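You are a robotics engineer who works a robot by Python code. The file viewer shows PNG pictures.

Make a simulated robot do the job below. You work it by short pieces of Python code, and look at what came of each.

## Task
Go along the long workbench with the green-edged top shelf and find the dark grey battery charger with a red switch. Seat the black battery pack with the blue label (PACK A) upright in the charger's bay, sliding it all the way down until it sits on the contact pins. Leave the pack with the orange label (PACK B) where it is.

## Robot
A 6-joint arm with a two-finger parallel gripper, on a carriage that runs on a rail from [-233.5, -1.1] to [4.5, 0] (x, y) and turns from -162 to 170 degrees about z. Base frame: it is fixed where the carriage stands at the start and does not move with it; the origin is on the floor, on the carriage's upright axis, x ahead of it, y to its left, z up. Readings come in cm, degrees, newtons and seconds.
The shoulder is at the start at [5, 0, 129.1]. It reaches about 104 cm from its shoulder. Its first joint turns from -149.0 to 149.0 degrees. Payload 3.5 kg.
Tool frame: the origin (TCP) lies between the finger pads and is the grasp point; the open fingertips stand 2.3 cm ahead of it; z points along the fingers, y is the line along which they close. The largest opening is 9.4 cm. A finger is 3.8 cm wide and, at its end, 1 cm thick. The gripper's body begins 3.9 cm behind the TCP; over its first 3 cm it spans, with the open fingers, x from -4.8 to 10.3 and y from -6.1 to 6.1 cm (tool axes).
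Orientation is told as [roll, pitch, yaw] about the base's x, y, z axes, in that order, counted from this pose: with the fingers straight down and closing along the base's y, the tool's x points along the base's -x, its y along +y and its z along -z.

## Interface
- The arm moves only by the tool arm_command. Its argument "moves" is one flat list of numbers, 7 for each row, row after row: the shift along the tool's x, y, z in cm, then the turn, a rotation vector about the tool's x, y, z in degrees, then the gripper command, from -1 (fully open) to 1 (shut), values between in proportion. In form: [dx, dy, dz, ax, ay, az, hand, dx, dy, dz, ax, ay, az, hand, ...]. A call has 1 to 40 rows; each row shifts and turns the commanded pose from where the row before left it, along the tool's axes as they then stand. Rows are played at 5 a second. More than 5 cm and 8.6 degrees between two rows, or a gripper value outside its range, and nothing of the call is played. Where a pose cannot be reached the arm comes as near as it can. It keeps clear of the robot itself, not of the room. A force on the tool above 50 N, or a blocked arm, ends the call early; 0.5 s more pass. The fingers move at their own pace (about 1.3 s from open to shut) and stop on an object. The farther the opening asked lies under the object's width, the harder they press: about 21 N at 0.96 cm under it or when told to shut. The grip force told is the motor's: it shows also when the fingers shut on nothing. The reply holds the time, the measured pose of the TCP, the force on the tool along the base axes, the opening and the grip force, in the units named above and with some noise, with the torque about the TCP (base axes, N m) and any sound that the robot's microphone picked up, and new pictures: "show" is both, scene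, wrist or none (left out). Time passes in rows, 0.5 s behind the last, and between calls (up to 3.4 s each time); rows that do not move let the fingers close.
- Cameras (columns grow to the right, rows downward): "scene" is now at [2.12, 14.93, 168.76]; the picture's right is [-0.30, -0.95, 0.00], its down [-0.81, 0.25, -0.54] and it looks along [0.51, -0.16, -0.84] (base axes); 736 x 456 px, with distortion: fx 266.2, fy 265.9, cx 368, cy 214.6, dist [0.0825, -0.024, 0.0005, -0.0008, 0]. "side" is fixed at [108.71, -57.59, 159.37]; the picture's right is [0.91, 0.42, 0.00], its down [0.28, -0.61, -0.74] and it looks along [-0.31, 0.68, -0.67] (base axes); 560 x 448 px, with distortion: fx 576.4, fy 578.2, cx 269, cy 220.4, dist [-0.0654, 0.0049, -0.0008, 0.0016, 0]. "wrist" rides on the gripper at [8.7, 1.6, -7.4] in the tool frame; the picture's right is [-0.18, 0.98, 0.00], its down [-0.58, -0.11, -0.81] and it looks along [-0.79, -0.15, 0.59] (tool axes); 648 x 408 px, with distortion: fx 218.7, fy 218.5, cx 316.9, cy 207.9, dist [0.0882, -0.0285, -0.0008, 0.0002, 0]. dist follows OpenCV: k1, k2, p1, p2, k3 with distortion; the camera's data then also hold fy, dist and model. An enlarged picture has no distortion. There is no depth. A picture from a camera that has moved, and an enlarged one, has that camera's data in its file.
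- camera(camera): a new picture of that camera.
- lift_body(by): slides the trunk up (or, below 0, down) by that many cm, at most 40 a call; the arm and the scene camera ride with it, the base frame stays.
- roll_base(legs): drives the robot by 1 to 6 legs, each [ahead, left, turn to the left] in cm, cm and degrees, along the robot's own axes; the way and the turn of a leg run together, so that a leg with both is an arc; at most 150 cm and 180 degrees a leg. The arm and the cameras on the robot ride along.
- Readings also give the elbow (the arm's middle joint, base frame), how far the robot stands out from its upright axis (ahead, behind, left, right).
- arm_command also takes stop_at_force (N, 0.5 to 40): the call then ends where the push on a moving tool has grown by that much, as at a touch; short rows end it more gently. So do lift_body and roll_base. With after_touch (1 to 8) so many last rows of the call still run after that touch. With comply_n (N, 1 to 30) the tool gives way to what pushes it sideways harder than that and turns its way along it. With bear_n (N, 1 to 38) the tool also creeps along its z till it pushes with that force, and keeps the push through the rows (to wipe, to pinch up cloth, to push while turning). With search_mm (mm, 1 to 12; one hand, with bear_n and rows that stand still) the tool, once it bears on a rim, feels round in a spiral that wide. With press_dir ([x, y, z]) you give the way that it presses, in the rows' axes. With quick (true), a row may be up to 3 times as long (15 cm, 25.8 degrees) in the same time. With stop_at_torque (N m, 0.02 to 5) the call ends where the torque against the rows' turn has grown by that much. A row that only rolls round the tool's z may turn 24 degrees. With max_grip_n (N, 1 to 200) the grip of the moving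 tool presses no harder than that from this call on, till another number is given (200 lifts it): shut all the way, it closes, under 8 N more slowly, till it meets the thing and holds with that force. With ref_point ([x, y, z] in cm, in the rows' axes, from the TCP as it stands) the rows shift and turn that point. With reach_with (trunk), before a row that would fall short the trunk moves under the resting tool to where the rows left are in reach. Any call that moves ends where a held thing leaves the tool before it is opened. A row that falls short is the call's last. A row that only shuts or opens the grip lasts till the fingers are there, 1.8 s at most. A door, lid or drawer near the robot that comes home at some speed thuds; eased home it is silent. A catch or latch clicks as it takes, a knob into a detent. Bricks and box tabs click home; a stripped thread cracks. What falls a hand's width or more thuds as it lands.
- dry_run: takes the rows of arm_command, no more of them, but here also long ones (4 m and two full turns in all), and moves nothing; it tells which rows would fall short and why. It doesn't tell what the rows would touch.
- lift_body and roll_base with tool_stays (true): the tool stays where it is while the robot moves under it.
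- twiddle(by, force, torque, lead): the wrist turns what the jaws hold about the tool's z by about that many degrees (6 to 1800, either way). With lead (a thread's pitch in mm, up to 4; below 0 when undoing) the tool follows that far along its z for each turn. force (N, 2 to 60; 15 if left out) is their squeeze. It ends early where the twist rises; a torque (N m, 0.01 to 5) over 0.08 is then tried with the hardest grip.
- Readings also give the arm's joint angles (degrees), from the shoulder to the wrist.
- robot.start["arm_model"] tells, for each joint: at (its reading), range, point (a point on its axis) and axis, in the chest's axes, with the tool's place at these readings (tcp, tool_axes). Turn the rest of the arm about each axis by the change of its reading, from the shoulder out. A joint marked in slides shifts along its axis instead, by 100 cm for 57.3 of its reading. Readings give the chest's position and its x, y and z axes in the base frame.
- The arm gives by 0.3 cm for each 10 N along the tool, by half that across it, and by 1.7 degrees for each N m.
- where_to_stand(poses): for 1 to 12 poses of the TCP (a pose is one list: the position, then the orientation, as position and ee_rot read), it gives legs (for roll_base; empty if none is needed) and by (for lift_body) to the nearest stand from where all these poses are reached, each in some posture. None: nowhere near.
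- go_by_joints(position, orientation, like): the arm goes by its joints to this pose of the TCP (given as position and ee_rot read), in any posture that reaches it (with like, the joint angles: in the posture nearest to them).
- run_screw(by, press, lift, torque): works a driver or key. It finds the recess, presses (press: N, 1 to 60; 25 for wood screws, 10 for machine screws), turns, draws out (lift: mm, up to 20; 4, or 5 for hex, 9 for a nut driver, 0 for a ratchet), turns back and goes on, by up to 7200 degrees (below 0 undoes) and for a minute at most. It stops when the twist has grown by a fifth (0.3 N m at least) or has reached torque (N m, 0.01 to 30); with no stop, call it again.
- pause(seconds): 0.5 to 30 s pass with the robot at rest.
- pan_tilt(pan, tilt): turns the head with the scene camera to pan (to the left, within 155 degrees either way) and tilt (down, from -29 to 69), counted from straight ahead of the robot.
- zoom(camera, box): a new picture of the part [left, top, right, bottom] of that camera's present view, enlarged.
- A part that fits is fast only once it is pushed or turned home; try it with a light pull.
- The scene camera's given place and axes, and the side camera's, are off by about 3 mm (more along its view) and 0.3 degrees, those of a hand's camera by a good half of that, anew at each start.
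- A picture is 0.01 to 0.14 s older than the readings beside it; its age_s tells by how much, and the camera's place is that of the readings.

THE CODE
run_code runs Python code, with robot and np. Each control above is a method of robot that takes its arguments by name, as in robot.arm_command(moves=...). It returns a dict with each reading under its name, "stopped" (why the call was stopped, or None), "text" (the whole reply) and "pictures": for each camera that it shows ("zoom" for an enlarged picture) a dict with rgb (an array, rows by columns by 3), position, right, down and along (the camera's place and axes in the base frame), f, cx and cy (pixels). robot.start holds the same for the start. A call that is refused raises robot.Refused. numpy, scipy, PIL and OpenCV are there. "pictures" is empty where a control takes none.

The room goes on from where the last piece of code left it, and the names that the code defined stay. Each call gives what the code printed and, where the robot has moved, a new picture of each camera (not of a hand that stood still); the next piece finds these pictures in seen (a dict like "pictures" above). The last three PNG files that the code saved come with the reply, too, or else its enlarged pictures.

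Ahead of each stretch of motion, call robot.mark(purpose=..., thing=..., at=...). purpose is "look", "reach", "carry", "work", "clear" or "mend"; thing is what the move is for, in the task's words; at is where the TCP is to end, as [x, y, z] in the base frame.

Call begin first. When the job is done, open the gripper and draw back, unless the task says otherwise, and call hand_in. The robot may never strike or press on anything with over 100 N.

Request:
begin()

```text
The code runs in /workdir/runs/start0.
clock: 0.0
position: [63.81, -43.31, 111.91]
ee_rot: [0.0, 0.0, 0.0]
force: [0.2, 0.1, 0.2]
ft_torque: [-0.01, -0.03, 0.01]
grip_width: 9.43
grip_force: 0.2
joint angles: [36.4, 0.0, 8.3, 10.7, 0.0, -90.0, -36.4]
elbow: [55.91, -37.41, 129.0]
trunk travel left (down, up): [-81.6, 15.4]
robot x, y, heading: [0.34, 0.2, 0.2]
stands out: [69.0, 254.6, 23.6, 49.4]
chest position: [-0.02, -0.02, 129.03]
chest axes: [[1.0, 0.0, 0.0], [0.0, 1.0, 0.0], [0.0, 0.0, 1.0]]
head pan, tilt: [-17.3, 57.6]
at 0 s; pictures: scene, wrist, side
```

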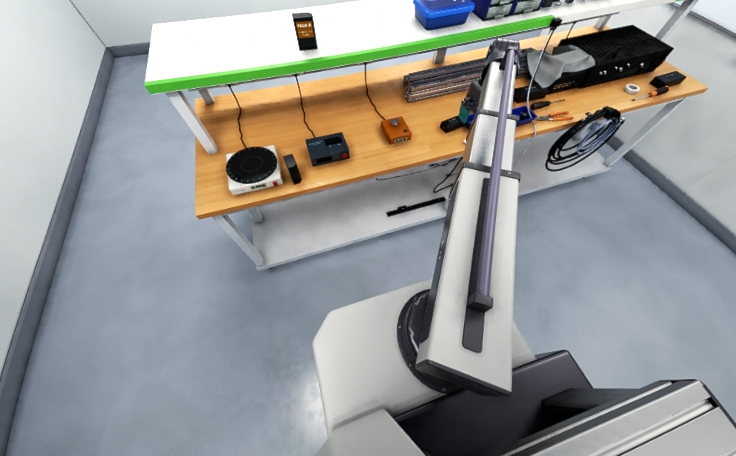

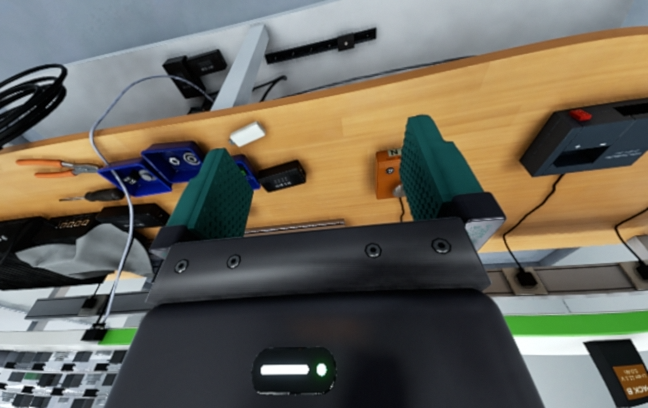

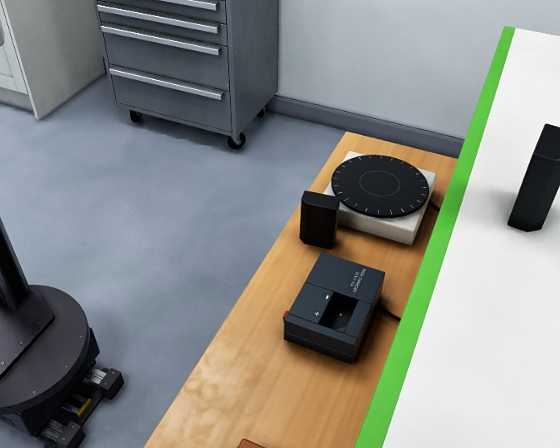

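```python
from PIL import Image
print(robot.start.keys())
print(robot.start["arm_model"])
for k,v in robot.start["pictures"].items():
    print(k,{a:b for a,b in v.items() if a!='rgb'})
z1=robot.zoom(camera="scene",box=[270,120,370,200])
z2=robot.zoom(camera="side",box=[270,180,400,380])
z3=robot.zoom(camera="scene",box=[270,0,350,64])
for z in (z1,z2,z3):
    print(z['text']); print({a:b for a,b in z['pictures']['zoom'].items() if a!='rgb'}, z['pictures']['zoom']['rgb'].shape)
```

```text
dict_keys(['stopped', 'text', 'clock', 'position', 'ee_rot', 'force', 'ft_torque', 'grip_width', 'grip_force', 'joint angles', 'elbow', 'trunk travel left (down, up)', 'robot x, y, heading', 'stands out', 'chest position', 'chest axes', 'head pan, tilt', 'pictures', 'arm_model'])
{'at': [36.35, 0.0, 8.27, 10.68, 0.0, -90.0, -36.35], 'range': [[-147.0, 147.0], [0.0, 0.0], [0.0, 14.0], [0.0, 14.0], [-164.0, 164.0], [-115.0, 115.0], [-172.0, 172.0]], 'point': [[5.0, 0.0, -11.0], [5.0, 0.0, 0.0], [39.17, -25.15, 0.0], [55.8, -37.39, 0.0], [55.8, -37.39, 0.0], [63.86, -43.32, 0.0], [63.86, -43.32, -6.5]], 'axis': [[0.0, 0.0, -1.0], [0.0, 0.0, 0.0], [0.8054, -0.5928, 0.0], [0.8054, -0.5928, 0.0], [0.8054, -0.5928, 0.0], [-0.5928, -0.8054, 0.0], [0.0, 0.0, -1.0]], 'slides': [False, False, True, True, False, False, False], 'tcp': [63.86, -43.32, -17.2], 'tool_axes': [[-1.0, 0.0, 0.0], [0.0, 1.0, 0.0], [0.0, 0.0, -1.0]]}
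scene {'position': array([  2.12,  14.93, 168.76]), 'right': array([-0.2981, -0.9545,  0.    ]), 'down': array([-0.8059,  0.2517, -0.5358]), 'along': array([ 0.5114, -0.1597, -0.8443]), 'f': 266.2, 'cx': 368.0, 'cy': 214.6, 'fy': 265.9, 'dist': array([ 0.0825, -0.024 ,  0.0005, -0.0008,  0.    ]), 'model': 'radial', 'age_s': 0.031}
wrist {'position': array([ 55.26, -41.66, 119.21]), 'right': array([ 1.849e-01,  9.828e-01, -1.000e-04]), 'down': array([ 0.5817, -0.1094,  0.806 ]), 'along': array([ 0.7921, -0.1491, -0.5919]), 'f': 218.7, 'cx': 316.9, 'cy': 207.9, 'fy': 218.5, 'dist': array([ 0.0882, -0.0285, -0.0008,  0.0002,  0.    ]), 'model': 'radial', 'age_s': 0.036}
side {'position': array([108.71, -57.59, 159.37]), 'right': array([0.9076, 0.4199, 0.    ]), 'down': array([ 0.2806, -0.6067, -0.7438]), 'along': array([-0.3123,  0.675 , -0.6684]), 'f': 576.4, 'cx': 269.0, 'cy': 220.4, 'fy': 578.2, 'dist': array([-0.0654,  0.0049, -0.0008,  0.0016,  0.    ]), 'model': 'radial', 'age_s': 0.028}
5.73 times; it has an f, cx and cy of its own
{'position': array([  2.12,  14.93, 168.76]), 'right': array([-0.2981, -0.9545,  0.    ]), 'down': array([-0.8059,  0.2517, -0.5358]), 'along': array([ 0.5114, -0.1597, -0.8443]), 'f': 1524.1, 'cx': 639.3, 'cy': 537.1, 'age_s': 0.031} (454, 736, 3)
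2.22 times; it has an f, cx and cy of its own
{'position': array([108.71, -57.59, 159.37]), 'right': array([0.9076, 0.4199, 0.    ]), 'down': array([ 0.2806, -0.6067, -0.7438]), 'along': array([-0.3123,  0.675 , -0.6684]), 'f': 1278.1, 'cx': 132.6, 'cy': 89.5, 'age_s': 0.028} (445, 560, 3)
7.54 times; it has an f, cx and cy of its own
{'position': array([  2.12,  14.93, 168.76]), 'right': array([-0.2981, -0.9545,  0.    ]), 'down': array([-0.8059,  0.2517, -0.5358]), 'along': array([ 0.5114, -0.1597, -0.8443]), 'f': 2008.0, 'cx': 790.9, 'cy': 1557.9, 'age_s': 0.031} (454, 736, 3)
at 0 s; pictures: 002_zoom.png, 003_zoom.png, 004_zoom.png
```

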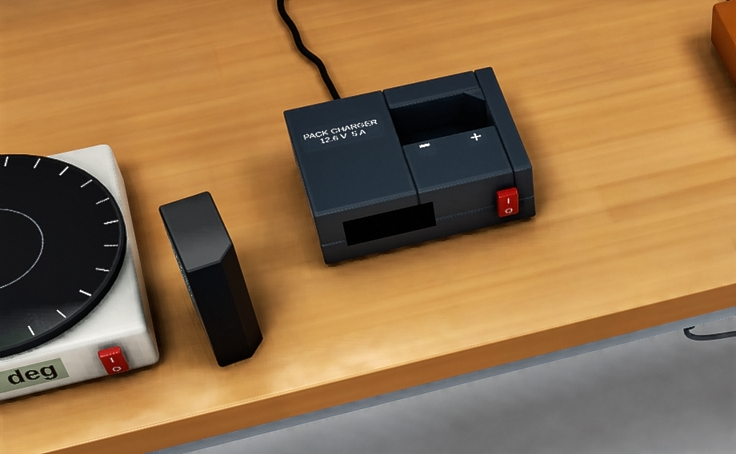

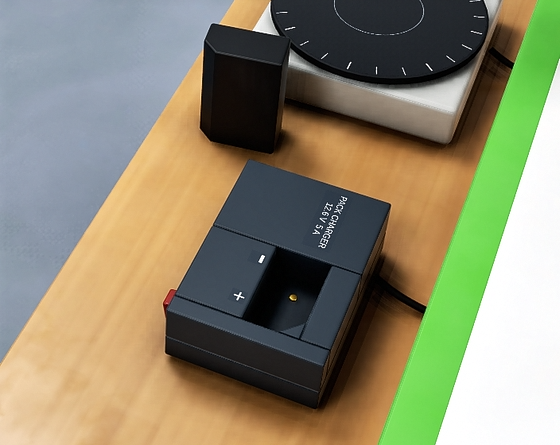

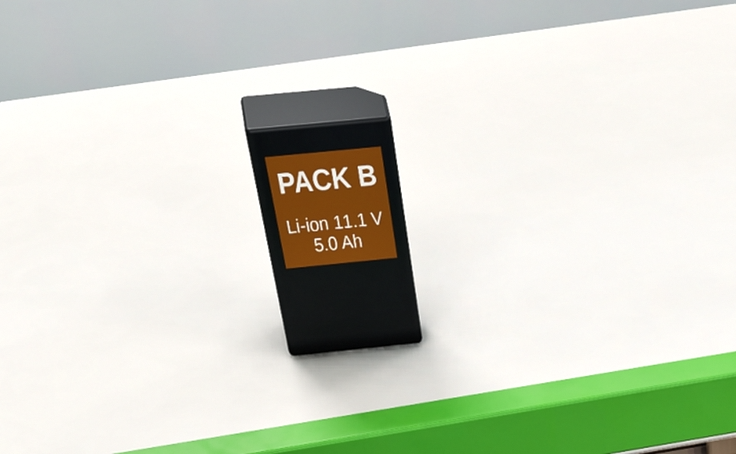

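```python
import cv2
Z={}
def zz(name,cam,box,gain=1.0,gamma=1.0,scale=2):
    z=robot.zoom(camera=cam,box=box)['pictures']['zoom']
    Z[name]=z
    im=(255*np.clip((z['rgb']/255.0*gain),0,1)**gamma).astype(np.uint8)
    im=cv2.resize(im,None,fx=scale,fy=scale,interpolation=cv2.INTER_CUBIC)
    Image.fromarray(im).save(name+'.png')
    print(name,z['f'],z['cx'],z['cy'],z['rgb'].shape)
    return z
zz('sideA','side',[285,180,360,255],gamma=0.55)
zz('sideC','side',[275,245,395,370],gamma=0.55)
zz('sceneAC','scene',[275,125,360,190],gamma=0.55)
```

```text
sideA 3427.6 -38.6 239.6 (445, 560, 3)
sideC 2042.1 44.6 -87.0 (445, 560, 3)
sceneAC 1873.3 719.7 625.7 (454, 736, 3)
at 0 s; pictures: sideA.png, sideC.png, sceneAC.png
```

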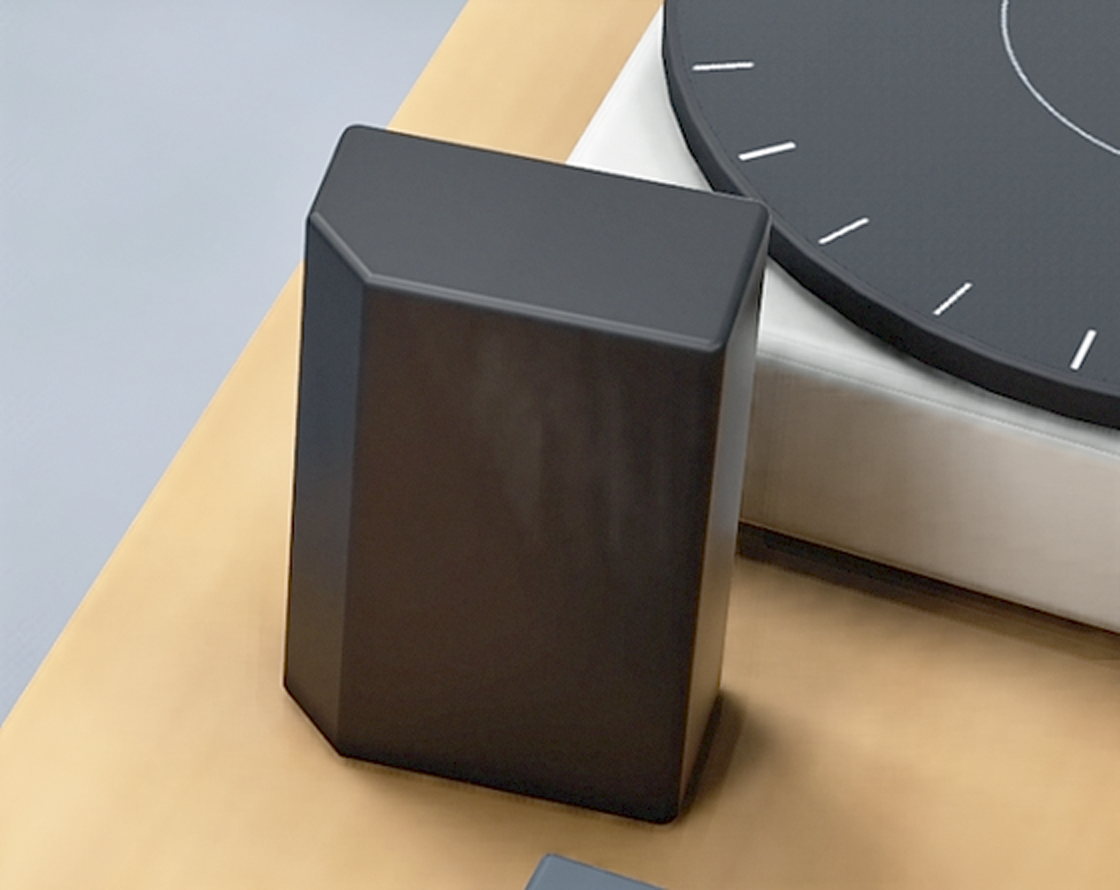

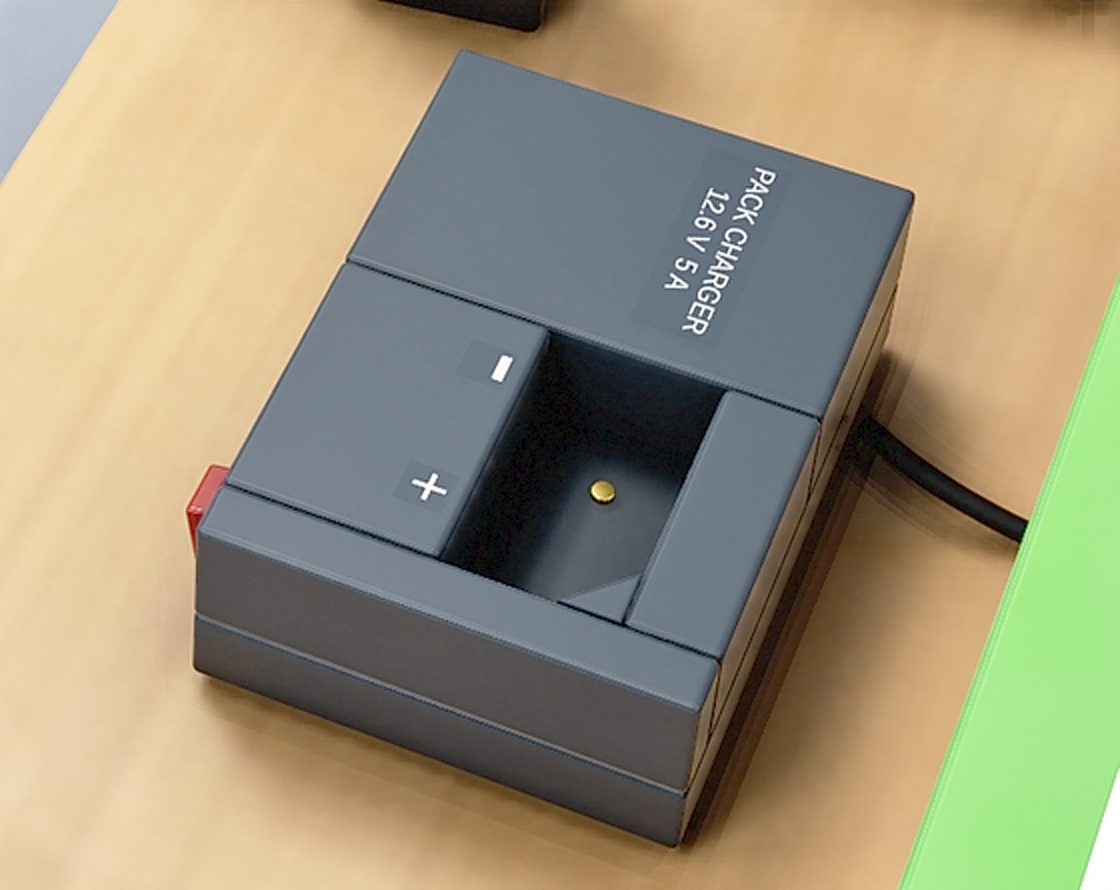

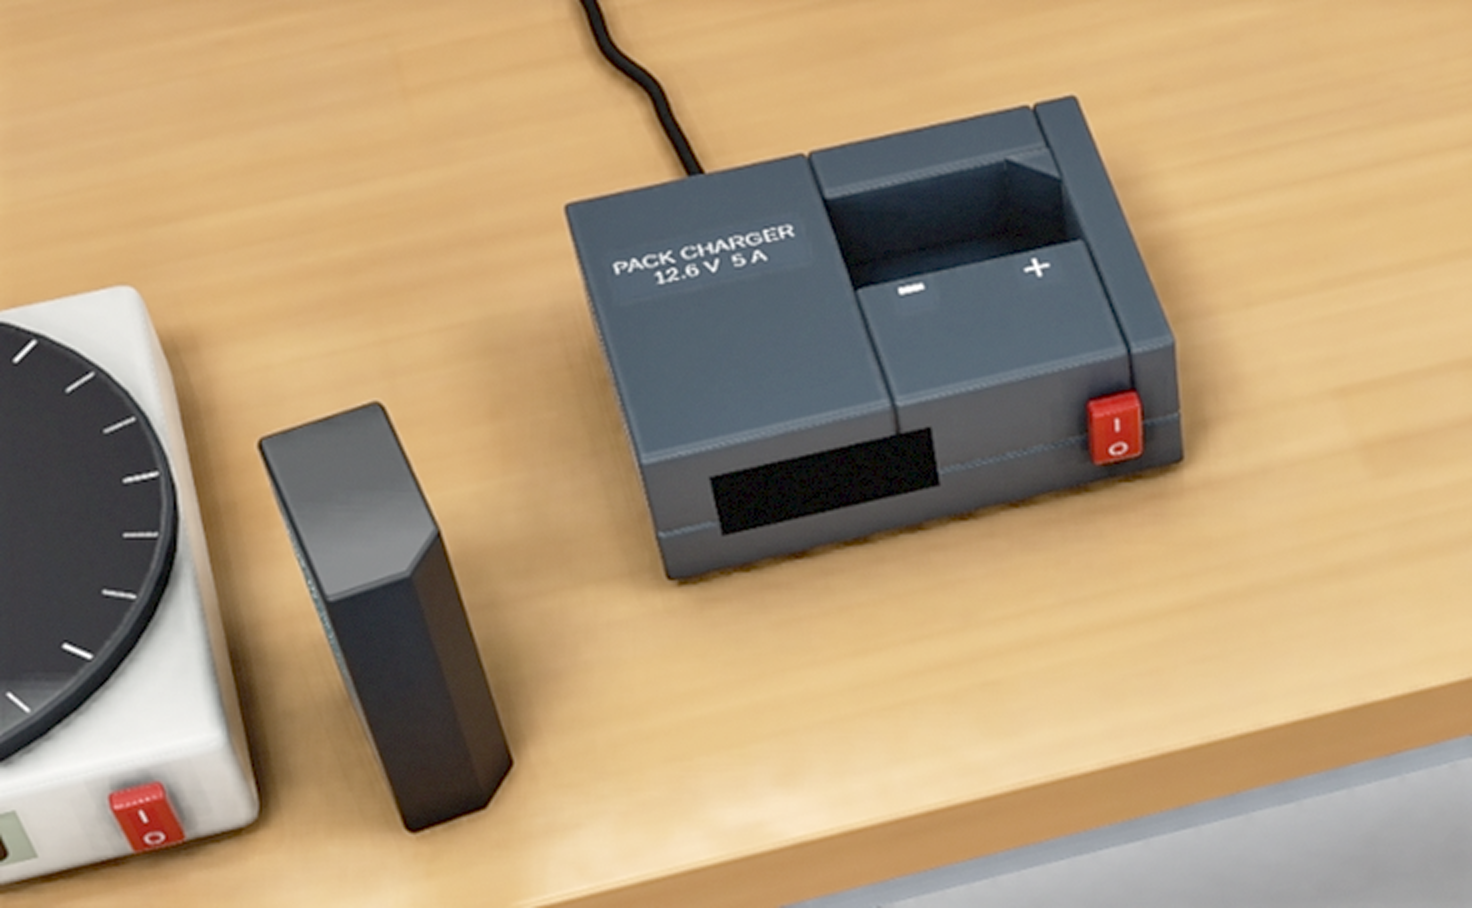

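```python
np.set_printoptions(precision=2,suppress=True,linewidth=150)
def ray(z,u,v,scale=2):
    u=(u+0.5)/scale-0.5; v=(v+0.5)/scale-0.5
    d=z['along']+z['right']*(u-z['cx'])/z['f']+z['down']*(v-z['cy'])/z['f']
    return np.array(z['position'],float), d/np.linalg.norm(d)
def tri(*rays):
    A=np.zeros((3,3));b=np.zeros(3)
    for o,d in rays:
        M=np.eye(3)-np.outer(d,d);A+=M;b+=M@o
    p=np.linalg.solve(A,b)
    return p,[np.linalg.norm((np.eye(3)-np.outer(d,d))@(p-o)) for o,d in rays]
def onz(r,h):
    o,d=r; return o+d*(h-o[2])/d[2]
S=Z['sceneAC'];A_=Z['sideA'];C_=Z['sideC']
pairs={
'A top near-left':((328,600),A_,(349,124)),
'A top far-left':((259,440),A_,(769,203)),
'A top far-right':((381,401),A_,(722,351)),
'A top cham side':((439,531),A_,(368,279)),
'A top cham near':((412,575),A_,(311,214)),
'A bot cham near':((486,808),A_,(284,686)),
'A bot cham side':((513,764),A_,(341,756)),
'C top near-left':((643,461),C_,(464,49)),
'C top far-left':((566,206),C_,(915,192)),
'C top far-right':((1076,96),C_,(701,708)),
'C top near-right':((1174,342),C_,(199,528)),
'C bot near-right':((1183,460),C_,(193,669)),
'bay near-left':((857,289),C_,(550,331)),
'bay far-left':((826,197),C_,(727,391)),
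'bay near-right':((1084,240),C_,(442,556)),
'bay far-right':((1050,148),C_,(626,622)),
'plus':((1036,267),C_,(429,487)),
'minus':((911,289),C_,(502,368)),
'key1':((1007,161),C_,(641,575)),
'key2':((1061,181),C_,(560,602)),
}
P={}
for k,(a,zc,b) in pairs.items():
    p,e=tri(ray(S,*a),ray(zc,*b));P[k]=p
    print(k,p,np.round(e,2))
```

```text
A top near-left [79.13 23.07 90.33] [0.27 0.27]
A top far-left [85.88 24.07 90.28] [0.27 0.27]
A top far-right [86.42 20.48 90.23] [0.29 0.29]
A top cham side [80.83 19.7  90.28] [0.28 0.28]
A top cham near [79.42 20.71 90.3 ] [0.24 0.24]
A bot cham near [79.4  20.77 80.03] [0.33 0.33]
A bot cham side [80.9  19.68 79.98] [0.35 0.35]
C top near-left [86.56 13.6  85.57] [0.31 0.31]
C top far-left [98.41 13.82 85.41] [0.35 0.35]
C top far-right [98.55 -3.06 85.43] [0.38 0.38]
C top near-right [86.63 -3.18 85.52] [0.4 0.4]
C bot near-right [86.65 -3.22 80.33] [0.46 0.46]
bay near-left [91.83  5.73 85.51] [0.39 0.39]
bay far-left [96.24  5.77 85.47] [0.39 0.39]
bay near-right [91.91 -1.62 85.49] [0.37 0.37]
bay far-right [96.3  -1.62 85.52] [0.37 0.37]
plus [90.98  0.1  85.6 ] [0.44 0.44]
minus [91.23  4.12 85.6 ] [0.4 0.4]
key1 [96.17 -0.17 85.45] [0.39 0.39]
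key2 [94.78 -1.62 85.43] [0.4 0.4]
at 0 s; pictures: none, as the robot has not moved
```

```python
zz('wristC','wrist',[505,85,648,195],gamma=0.55)
zz('sceneShelf','scene',[130,0,430,186],gamma=0.8)
zz('sideAll','side',[0,0,560,448],gamma=0.8)
```

```text
wristC 856.4 -640.7 456.8 (411, 648, 3)
sceneShelf 676.3 577.6 523.9 (454, 736, 3)
sideAll 559.8 269.5 218.6 (445, 560, 3)
at 0 s; pictures: wristC.png, sceneShelf.png, sideAll.png
```

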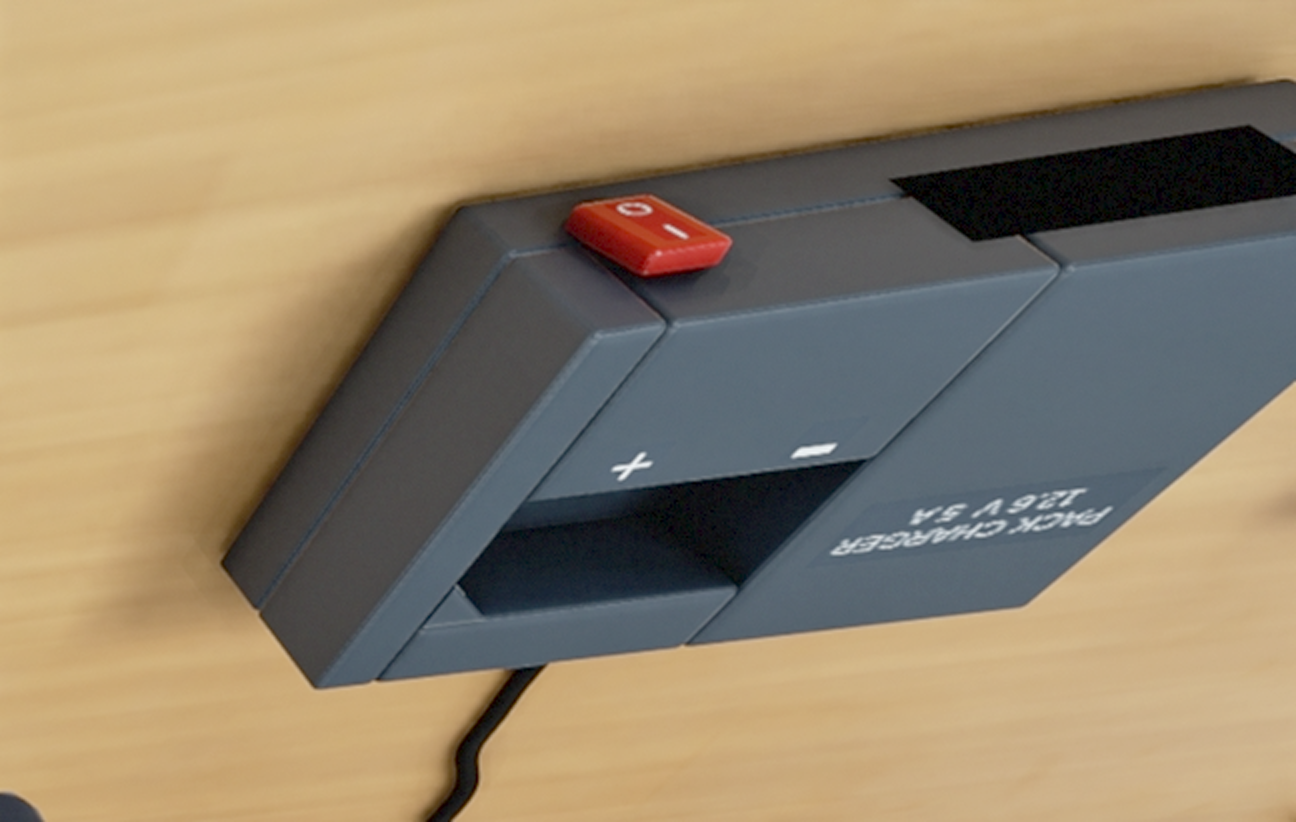

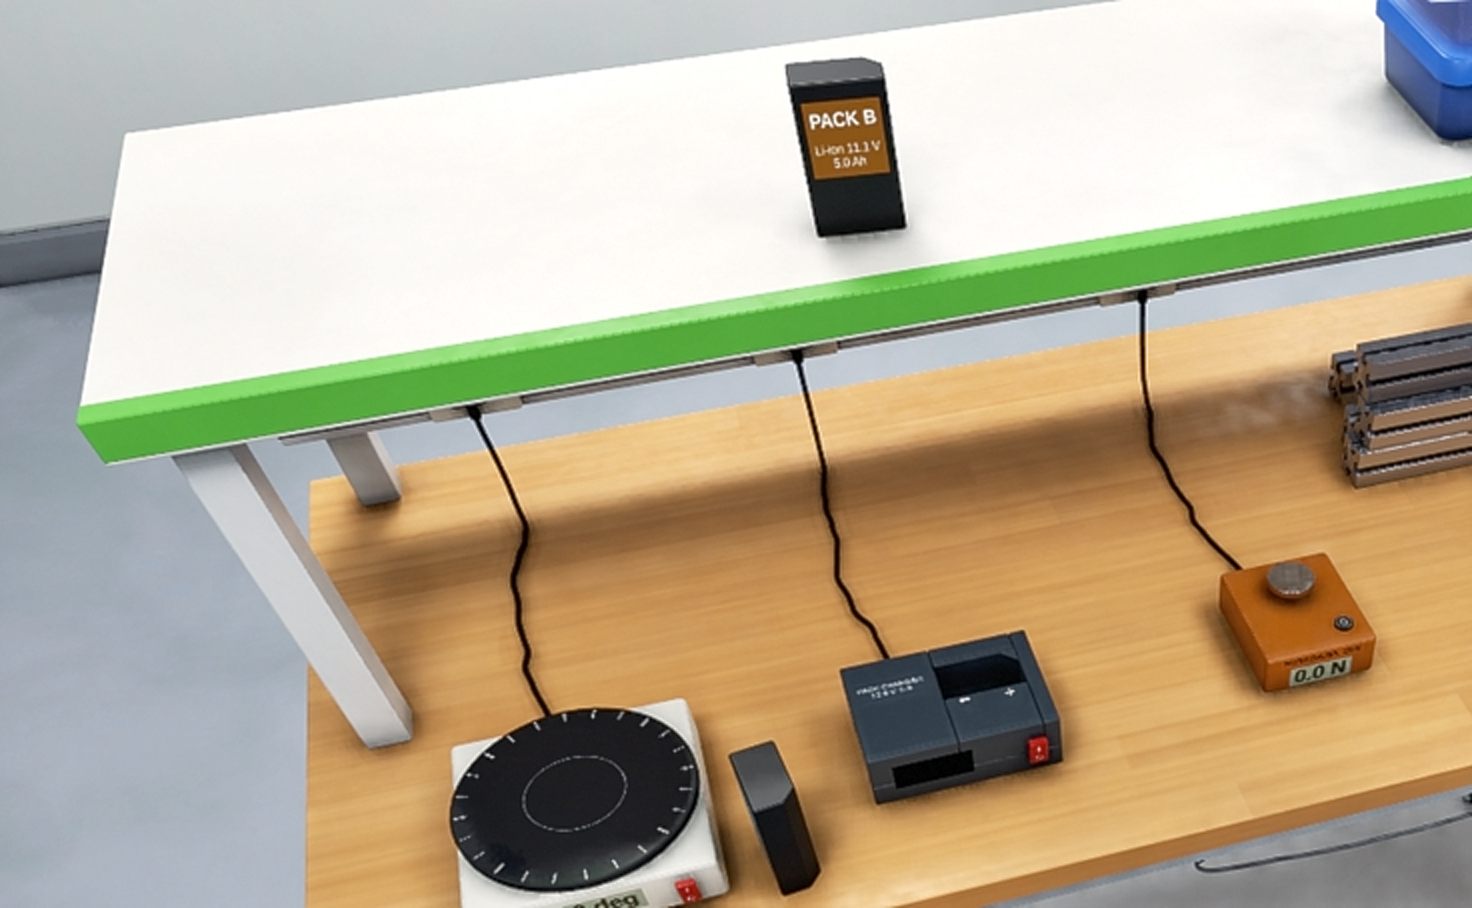

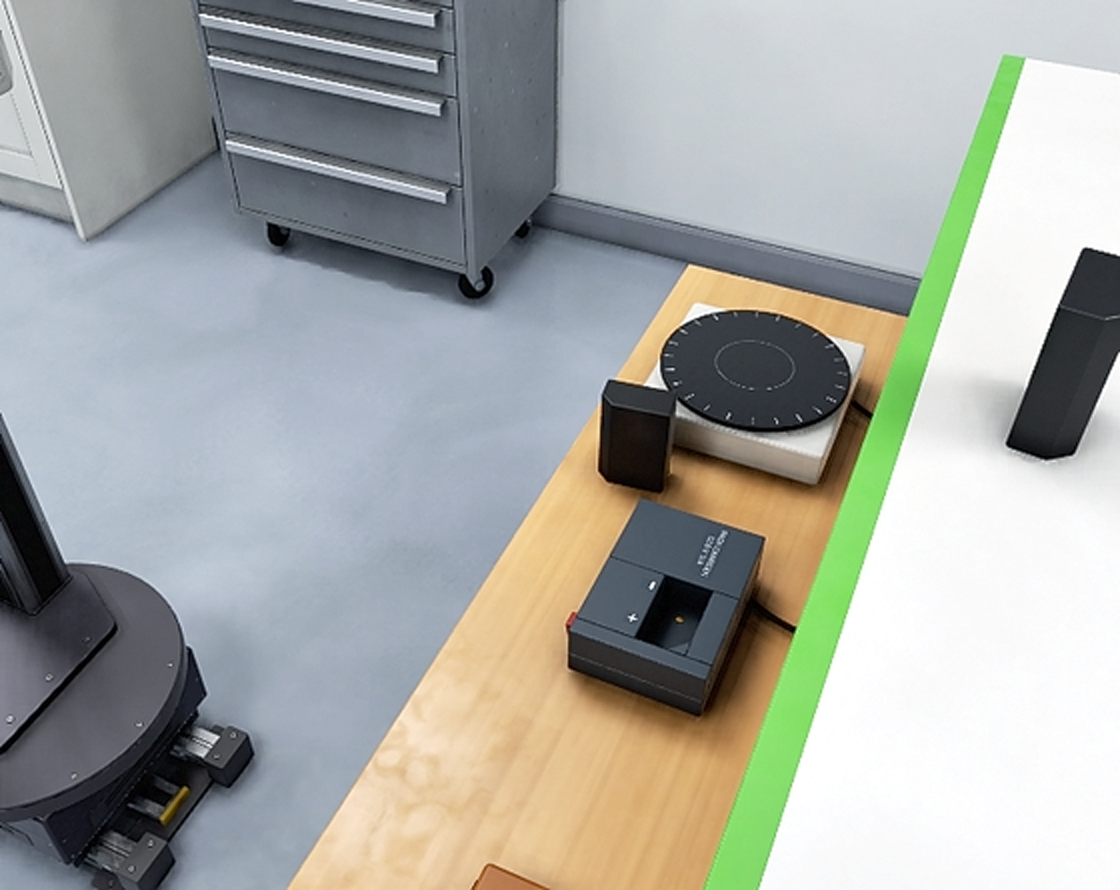

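```python
W=Z['wristC']
wp={'plus':(631,466),'minus':(814,451),'C top near-right':(593,335),'C top far-right':(315,688),'C top far-left':(1027,605),'C bot near-right':(459,207),'bay far-left':(738,586),'bay near-left':(872,459),'key1':(484,615),'key2':(456,585)}
for k,w in wp.items():
    a,zc,b=pairs[k]
    print(k,'scene+wrist',*tri(ray(S,*a),ray(W,*w)),'\n    side+wrist',*tri(ray(zc,*b),ray(W,*w)),'\n    all',*tri(ray(S,*a),ray(zc,*b),ray(W,*w)))
print('shelf',tri(ray(Z['sceneShelf'],78,423),ray(Z['sideAll'],1003,55)))
print('shelf',tri(ray(Z['sceneShelf'],81,407),ray(Z['sideAll'],1024,58)))
print('packB',tri(ray(Z['sceneShelf'],906,228),ray(Z['sideAll'],1006,445)))
print('bench corner',onz(ray(Z['sideAll'],688,265),80))
print('turntable',tri(ray(Z['sceneShelf'],575,793),ray(Z['sideAll'],755,364)))
print(robot.where_to_stand(poses=[[82.7,21.8,88,0,0,8.5],[94,2,97,0,0,90],[94,2,90,0,0,90]]))
```

```text
plus scene+wrist [91.8  0.3 84.9] [np.float64(0.2554108181765666), np.float64(0.2554108181765297)] 
    side+wrist [90.83 -0.47 85.52] [np.float64(0.13748251950489193), np.float64(0.13748251950489168)] 
    all [91.1   0.   85.37] [np.float64(0.5579377398220605), np.float64(0.40100317014300635), np.float64(0.3260214613776815)]
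minus scene+wrist [91.98  4.32 84.97] [np.float64(0.2244228340883334), np.float64(0.22442283408830568)] 
    side+wrist [91.11  3.55 85.54] [np.float64(0.13408845796712063), np.float64(0.13408845796711197)] 
    all [91.35  4.03 85.39] [np.float64(0.5039242048579561), np.float64(0.37439164770048383), np.float64(0.3019724226518966)]
C top near-right scene+wrist [87.41 -3.05 84.75] [np.float64(0.2627124746563063), np.float64(0.2627124746563222)] 
    side+wrist [86.51 -3.74 85.41] [np.float64(0.18310792389566627), np.float64(0.18310792389566563)] 
    all [86.75 -3.31 85.26] [np.float64(0.5328395790710445), np.float64(0.37620912650210214), np.float64(0.3617129013643876)]
C top far-right scene+wrist [99.43 -2.92 84.73] [np.float64(0.216691969195092), np.float64(0.21669196919503303)] 
    side+wrist [98.4  -3.56 85.33] [np.float64(0.14576858315200833), np.float64(0.1457685831519959)] 
    all [98.66 -3.17 85.22] [np.float64(0.4986433450887256), np.float64(0.34185735606364015), np.float64(0.3237256994544554)]
C top far-left scene+wrist [99.04 14.06 84.96] [np.float64(0.18754497682043147), np.float64(0.18754497682043328)] 
    side+wrist [98.29 13.35 85.35] [np.float64(0.08685876657080563), np.float64(0.08685876657082355)] 
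    all [98.51 13.77 85.25] [np.float64(0.4232970265310157), np.float64(0.31681243990271246), np.float64(0.22838003834304169)]
C bot near-right scene+wrist [87.39 -3.05 79.54] [np.float64(0.3099843888600874), np.float64(0.3099843888600578)] 
    side+wrist [86.47 -3.78 80.24] [np.float64(0.13496273217719051), np.float64(0.13496273217718693)] 
    all [86.73 -3.33 80.07] [np.float64(0.5938944396512369), np.float64(0.39873707743034126), np.float64(0.3410443214447589)]
bay far-left scene+wrist [96.98  5.98 84.87] [np.float64(0.24230354983015565), np.float64(0.2423035498301716)] 
    side+wrist [96.1   5.29 85.34] [np.float64(0.12355182226576439), np.float64(0.12355182226577034)] 
    all [96.34  5.7  85.25] [np.float64(0.5002169327216694), np.float64(0.34859448186984415), np.float64(0.2927383566712228)]
bay near-left scene+wrist [92.53  5.95 84.95] [np.float64(0.20907957837965083), np.float64(0.20907957837963945)] 
    side+wrist [91.71  5.19 85.47] [np.float64(0.11176577814644204), np.float64(0.11176577814642101)] 
    all [91.94  5.66 85.32] [np.float64(0.47876541216077134), np.float64(0.36046330016319506), np.float64(0.2708992927103395)]
key1 scene+wrist [97.   -0.   84.79] [np.float64(0.2255981369705671), np.float64(0.2255981369705532)] 
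    side+wrist [96.03 -0.68 85.36] [np.float64(0.13204696991660367), np.float64(0.13204696991660483)] 
    all [96.29 -0.27 85.24] [np.float64(0.5063726721615974), np.float64(0.35578781640287976), np.float64(0.30821062087359946)]
key2 scene+wrist [95.58 -1.45 84.79] [np.float64(0.2129686847646902), np.float64(0.21296868476469297)] 
    side+wrist [94.63 -2.15 85.38] [np.float64(0.11328392228528138), np.float64(0.11328392228527714)] 
    all [94.88 -1.72 85.23] [np.float64(0.5067044188971113), np.float64(0.365631824499762), np.float64(0.2903559092906393)]
shelf (array([105.18,  59.4 , 113.71]), [np.float64(0.21196733162262496), np.float64(0.21196733162258388)])
shelf (array([107.15,  59.43, 113.72]), [np.float64(0.18349191721680533), np.float64(0.18349191721680708)])
packB (array([113.48,   0.36, 113.64]), [np.float64(0.3349655664497173), np.float64(0.33496556644973413)])
bench corner [74.99 60.57 80.  ]
turntable (array([90.24, 37.36, 85.75]), [np.float64(0.256068964490651), np.float64(0.2560689644906496)])
{'stopped': None, 'text': 'legs: None\nby: None', 'legs': None, 'by': None, 'pictures': {}}
at 0 s; pictures: scene, wrist, side
```

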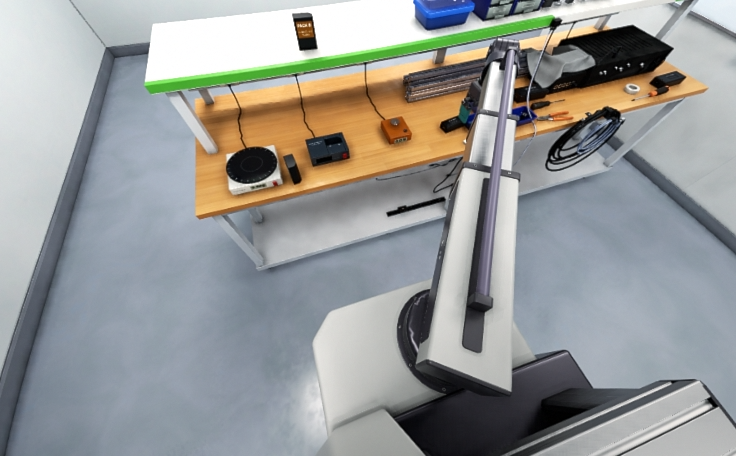

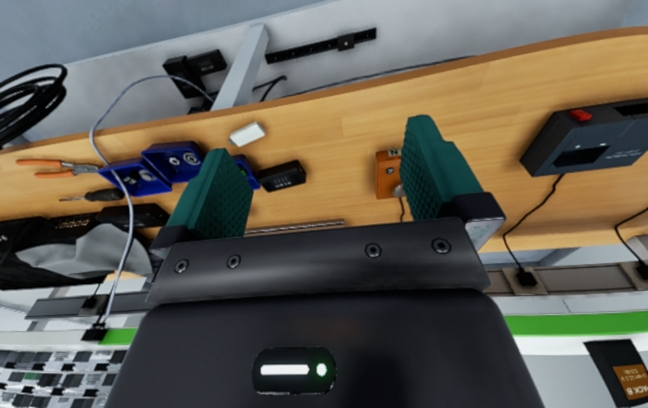

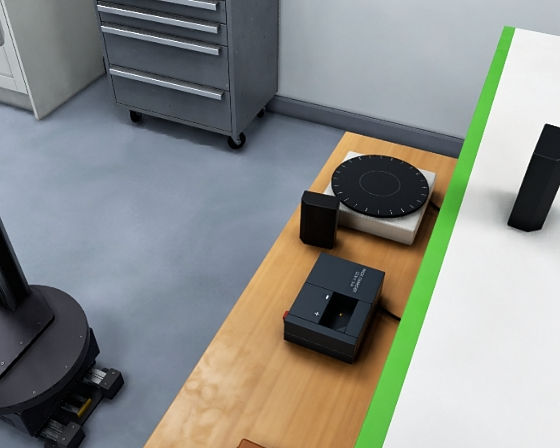

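```python
from scipy.spatial.transform import Rotation as Rot
R0=np.diag([-1.,1,-1])
def Rof(rpy): return Rot.from_euler('xyz',rpy,degrees=True).as_matrix()@R0
for p in ([82.7,21.8,88,0,0,8.5],[82.7,21.8,88,0,0,-81.5],[94,2,97,0,0,90],[94,2,90,0,0,90],[94,2,90,0,0,0],[92,2,90,0,0,90],[90,2,90,0,0,90],[82.7,21.8,110,0,0,8.5]):
    print(p,robot.where_to_stand(poses=[p])['text'].replace('\n',' '))
def rowto(p0,Ra,p1,Rb,h):
    return list(Ra.T@(np.array(p1,float)-np.array(p0,float)))+list(Rot.from_matrix(Ra.T@Rb).as_rotvec(degrees=True))+[h]
p0=robot.start['position'];Ra=Rof(robot.start['ee_rot'])
for p in ([82.7,21.8,88,0,0,8.5],[94,2,97,0,0,90],[93,2,97,0,0,90]):
    print(p,robot.dry_run(moves=rowto(p0,Ra,p[:3],Rof(p[3:]),-1))['text'])
```

```text
[82.7, 21.8, 88, 0, 0, 8.5] legs: None by: None
[82.7, 21.8, 88, 0, 0, -81.5] legs: None by: None
[94, 2, 97, 0, 0, 90] legs: None by: None
[94, 2, 90, 0, 0, 90] legs: None by: None
[94, 2, 90, 0, 0, 0] legs: None by: None
[92, 2, 90, 0, 0, 90] legs: None by: None
[90, 2, 90, 0, 0, 90] legs: None by: None
[82.7, 21.8, 110, 0, 0, 8.5] legs: None by: None
[82.7, 21.8, 88, 0, 0, 8.5] would fall short: row 1 (row 1: the arm can't take that pose from this posture; short by 71.4 cm and 9.0 degrees; no clear posture reaches the last pose from here; with reach_with the robot looks for a place from which the rows are in reach)
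[94, 2, 97, 0, 0, 90] would fall short: row 1 (row 1: the arm can't take that pose from this posture; short by 55.9 cm and 89.0 degrees; no clear posture reaches the last pose from here; with reach_with the robot looks for a place from which the rows are in reach)
[93, 2, 97, 0, 0, 90] would fall short: row 1 (row 1: the arm can't take that pose from this posture; short by 55.3 cm and 89.0 degrees; no clear posture reaches the last pose from here; with reach_with the robot looks for a place from which the rows are in reach)
at 0 s; pictures: scene, wrist, side
```

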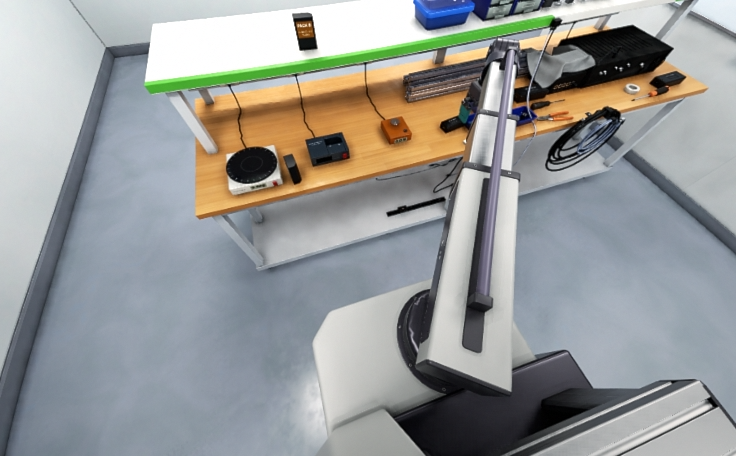

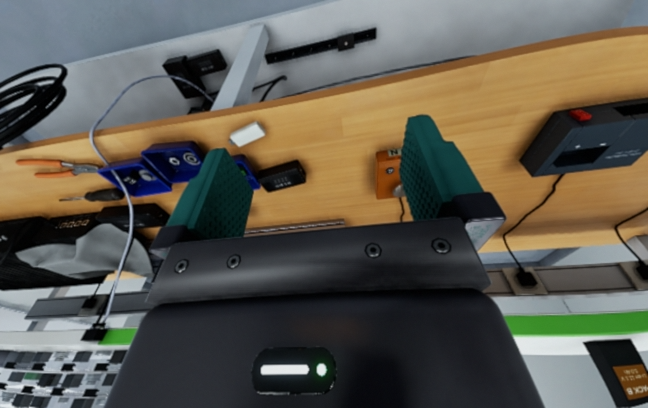

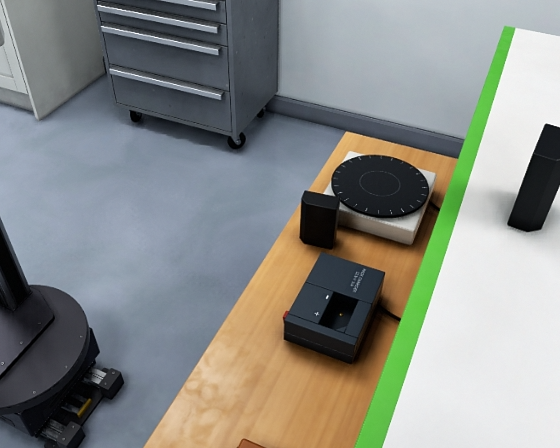

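```python
def dr(p,n=1):
    r=np.array(rowto(p0,Ra,p[:3],Rof(p[3:]),-1))
    return robot.dry_run(moves=list(r))['text']
for p in ([82.7,21.8,111.9,0,0,8.5],[93,2,111.9,0,0,90],[94.5,2,111.9,0,0,90],[63.8,-43.3,109,0,0,0],[63.8,-43.3,106,0,0,0],[63.8,-43.3,103,0,0,0],[63.8,-43.3,100,0,0,0],[63.8,-43.3,95,0,0,0],[63.8,-43.3,88,0,0,0],[63.8,-43.3,115,0,0,0],[63.8,-43.3,119,0,0,0],[63.8,-43.3,124,0,0,0]):
    print(p,dr(p),'|',robot.where_to_stand(poses=[p])['text'].replace('\n',' '))
```

```text
[82.7, 21.8, 111.9, 0, 0, 8.5] would fall short: row 1 (row 1: the arm can't take that pose from this posture; short by 1.2 cm and 0.0 degrees; another posture of the arm reaches the last pose; with reach_with the robot looks for a place from which the rows are in reach) | legs: [[4.21, 0.02, 0.0]] by: 0.0
[93, 2, 111.9, 0, 0, 90] would fall short: row 1 (row 1: joint 2, 3 at its end (1 is at the shoulder); short by 1.3 cm and 2.0 degrees; no clear posture reaches the last pose from here; with reach_with the robot looks for a place from which the rows are in reach) | legs: None by: None
[94.5, 2, 111.9, 0, 0, 90] would fall short: row 1 (row 1: joint 2, 3 at its end (1 is at the shoulder); short by 3.9 cm and 6.0 degrees; no clear posture reaches the last pose from here; with reach_with the robot looks for a place from which the rows are in reach) | legs: None by: None
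[63.8, -43.3, 109, 0, 0, 0] would fall short: row 1 (row 1: the arm can't take that pose from this posture; short by 2.8 cm and 0.0 degrees; no clear posture reaches the last pose from here; with reach_with the robot looks for a place from which the rows are in reach) | legs: None by: None
[63.8, -43.3, 106, 0, 0, 0] would fall short: row 1 (row 1: the arm can't take that pose from this posture; short by 5.8 cm and 0.0 degrees; no clear posture reaches the last pose from here; with reach_with the robot looks for a place from which the rows are in reach) | legs: None by: None
[63.8, -43.3, 103, 0, 0, 0] would fall short: row 1 (row 1: the arm can't take that pose from this posture; short by 8.8 cm and 0.0 degrees; no clear posture reaches the last pose from here; with reach_with the robot looks for a place from which the rows are in reach) | legs: None by: None
[63.8, -43.3, 100, 0, 0, 0] would fall short: row 1 (row 1: the arm can't take that pose from this posture; short by 11.8 cm and 0.0 degrees; no clear posture reaches the last pose from here; with reach_with the robot looks for a place from which the rows are in reach) | legs: None by: None
[63.8, -43.3, 95, 0, 0, 0] would fall short: row 1 (row 1: the arm can't take that pose from this posture; short by 16.8 cm and 0.0 degrees; no clear posture reaches the last pose from here; with reach_with the robot looks for a place from which the rows are in reach) | legs: None by: None
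[63.8, -43.3, 88, 0, 0, 0] would fall short: row 1 (row 1: the arm can't take that pose from this posture; short by 23.8 cm and 0.0 degrees; no clear posture reaches the last pose from here; with reach_with the robot looks for a place from which the rows are in reach) | legs: None by: None
[63.8, -43.3, 115, 0, 0, 0] would fall short: row 1 (row 1: the arm can't take that pose from this posture; short by 3.2 cm and 0.0 degrees; no clear posture reaches the last pose from here; with reach_with the robot looks for a place from which the rows are in reach) | legs: None by: None
[63.8, -43.3, 119, 0, 0, 0] would fall short: row 1 (row 1: the arm can't take that pose from this posture; short by 7.2 cm and 0.0 degrees; no clear posture reaches the last pose from here; with reach_with the robot looks for a place from which the rows are in reach) | legs: None by: None
[63.8, -43.3, 124, 0, 0, 0] would fall short: row 1 (row 1: the arm can't take that pose from this posture; short by 12.2 cm and 0.0 degrees; no clear posture reaches the last pose from here; with reach_with the robot looks for a place from which the rows are in reach) | legs: None by: None
at 0 s; pictures: scene, wrist, side
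```

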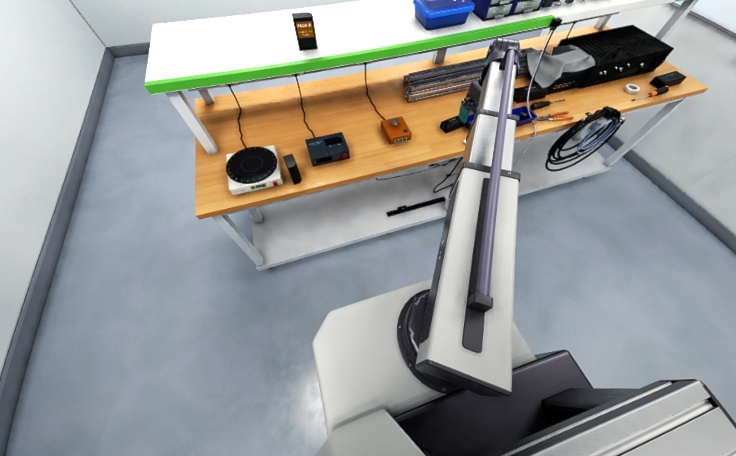

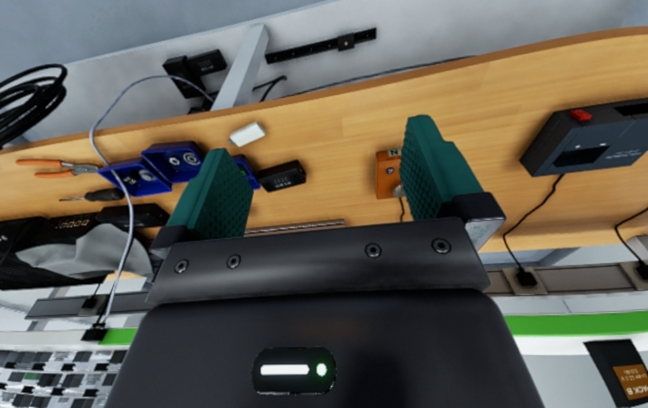

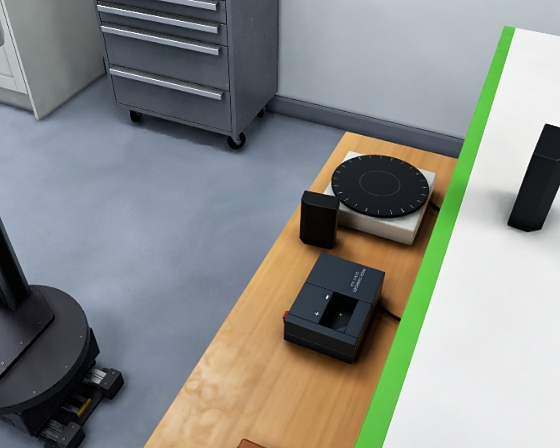

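```python
for step,n in ((0.2,10),(0.5,10),(1,10),(2,10),(-0.5,10)):
    print(step,n,robot.dry_run(moves=[0,0,step,0,0,0,-1]*n)['text'])
def path_rows(p0,Ra,wps,n,h=-1):
    rows=[];p=np.array(p0,float);R=Ra
    p1=np.array(wps[:3],float);Rb=Rof(wps[3:])
    rv=Rot.from_matrix(Ra.T@Rb).as_rotvec()
    for i in range(1,n+1):
        q=np.array(p0)+(p1-np.array(p0))*i/n;Rq=Ra@Rot.from_rotvec(rv*i/n).as_matrix()
        rows+=rowto(p,R,q,Rq,h);p=q;R=Rq
    return rows
for p in ([82.7,21.8,111.9,0,0,8.5],[82.7,21.8,111.8,0,0,8.5],[82.7,21.8,100,0,0,8.5],[90,2,111.85,0,0,90],[92,2,111.85,0,0,90],[93,2,111.85,0,0,90],[93.8,2,111.85,0,0,90]):
    print(p,robot.dry_run(moves=path_rows(p0,Ra,p,20))['text'])
print(robot.start['text'])
```

```text
0.2 10 would fall short: row 2, 4, 6, 8, 10 (row 2: the arm can't take that pose from this posture; short by 0.4 cm and 0.0 degrees; no clear posture reaches the last pose from here; with reach_with the robot looks for a place from which the rows are in reach)
0.5 10 would fall short: row 1, 2, 3, 4, 5, 6, 7, 8, 9, 10 (row 1: the arm can't take that pose from this posture; short by 0.5 cm and 0.0 degrees; the last pose is in reach with the trunk moved by -5.0 cm; with reach_with the robot looks for a place from which the rows are in reach)
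1 10 would fall short: row 1, 2, 3, 4, 5, 6, 7, 8, 9, 10 (row 1: the arm can't take that pose from this posture; short by 1.0 cm and 0.0 degrees; the last pose is in reach with the trunk moved by -10.0 cm; with reach_with the robot looks for a place from which the rows are in reach)
2 10 would fall short: row 1, 2, 3, 4, 5, 6, 7, 8, 9, 10 (row 1: the arm can't take that pose from this posture; short by 2.0 cm and 0.0 degrees; the last pose is in reach with the trunk moved by -20.0 cm; with reach_with the robot looks for a place from which the rows are in reach)
-0.5 10 would fall short: row 1, 2, 3, 4, 5, 6, 7, 8, 9, 10 (row 1: the arm can't take that pose from this posture; short by 0.5 cm and 0.0 degrees; the last pose is in reach with the trunk moved by 5.0 cm; with reach_with the robot looks for a place from which the rows are in reach)
[82.7, 21.8, 111.9, 0, 0, 8.5] would fall short: row 16 (row 16: the arm can't take that pose from this posture; short by 2.4 cm and 0.0 degrees; another posture of the arm reaches the last pose; with reach_with the robot looks for a place from which the rows are in reach)
[82.7, 21.8, 111.8, 0, 0, 8.5] every row is in reach
[82.7, 21.8, 100, 0, 0, 8.5] would fall short: row 1, 2, 3, 4, 5, 6, 7, 8, 9, 10, 11, 12, 13, 14, 15, 16, 17, 18, 19, 20 (row 1: the arm can't take that pose from this posture; short by 2.3 cm and 0.0 degrees; no clear posture reaches the last pose from here; with reach_with the robot looks for a place from which the rows are in reach)
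[90, 2, 111.85, 0, 0, 90] would fall short: row 16 (row 16: the arm can't take that pose from this posture; short by 1.0 cm and 2.0 degrees; another posture of the arm reaches the last pose; with reach_with the robot looks for a place from which the rows are in reach)
[92, 2, 111.85, 0, 0, 90] would fall short: row 16 (row 16: the arm can't take that pose from this posture; short by 1.0 cm and 2.0 degrees; no clear posture reaches the last pose from here; with reach_with the robot looks for a place from which the rows are in reach)
[93, 2, 111.85, 0, 0, 90] would fall short: row 16, 20 (row 16: the arm is stretched; short by 1.0 cm and 2.0 degrees; no clear posture reaches the last pose from here; with reach_with the robot looks for a place from which the rows are in reach)
[93.8, 2, 111.85, 0, 0, 90] would fall short: row 16, 20 (row 16: the arm is stretched; short by 1.0 cm and 2.0 degrees; no clear posture reaches the last pose from here; with reach_with the robot looks for a place from which the rows are in reach)
clock: 0.0
position: [63.81, -43.31, 111.91]
ee_rot: [0.0, 0.0, 0.0]
force: [0.2, 0.1, 0.2]
ft_torque: [-0.01, -0.03, 0.01]
grip_width: 9.43
grip_force: 0.2
joint angles: [36.4, 0.0, 8.3, 10.7, 0.0, -90.0, -36.4]
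elbow: [55.91, -37.41, 129.0]
trunk travel left (down, up): [-81.6, 15.4]
robot x, y, heading: [0.34, 0.2, 0.2]
stands out: [69.0, 254.6, 23.6, 49.4]
chest position: [-0.02, -0.02, 129.03]
chest axes: [[1.0, 0.0, 0.0], [0.0, 1.0, 0.0], [0.0, 0.0, 1.0]]
head pan, tilt: [-17.3, 57.6]
at 0 s; pictures: scene, wrist, side
```

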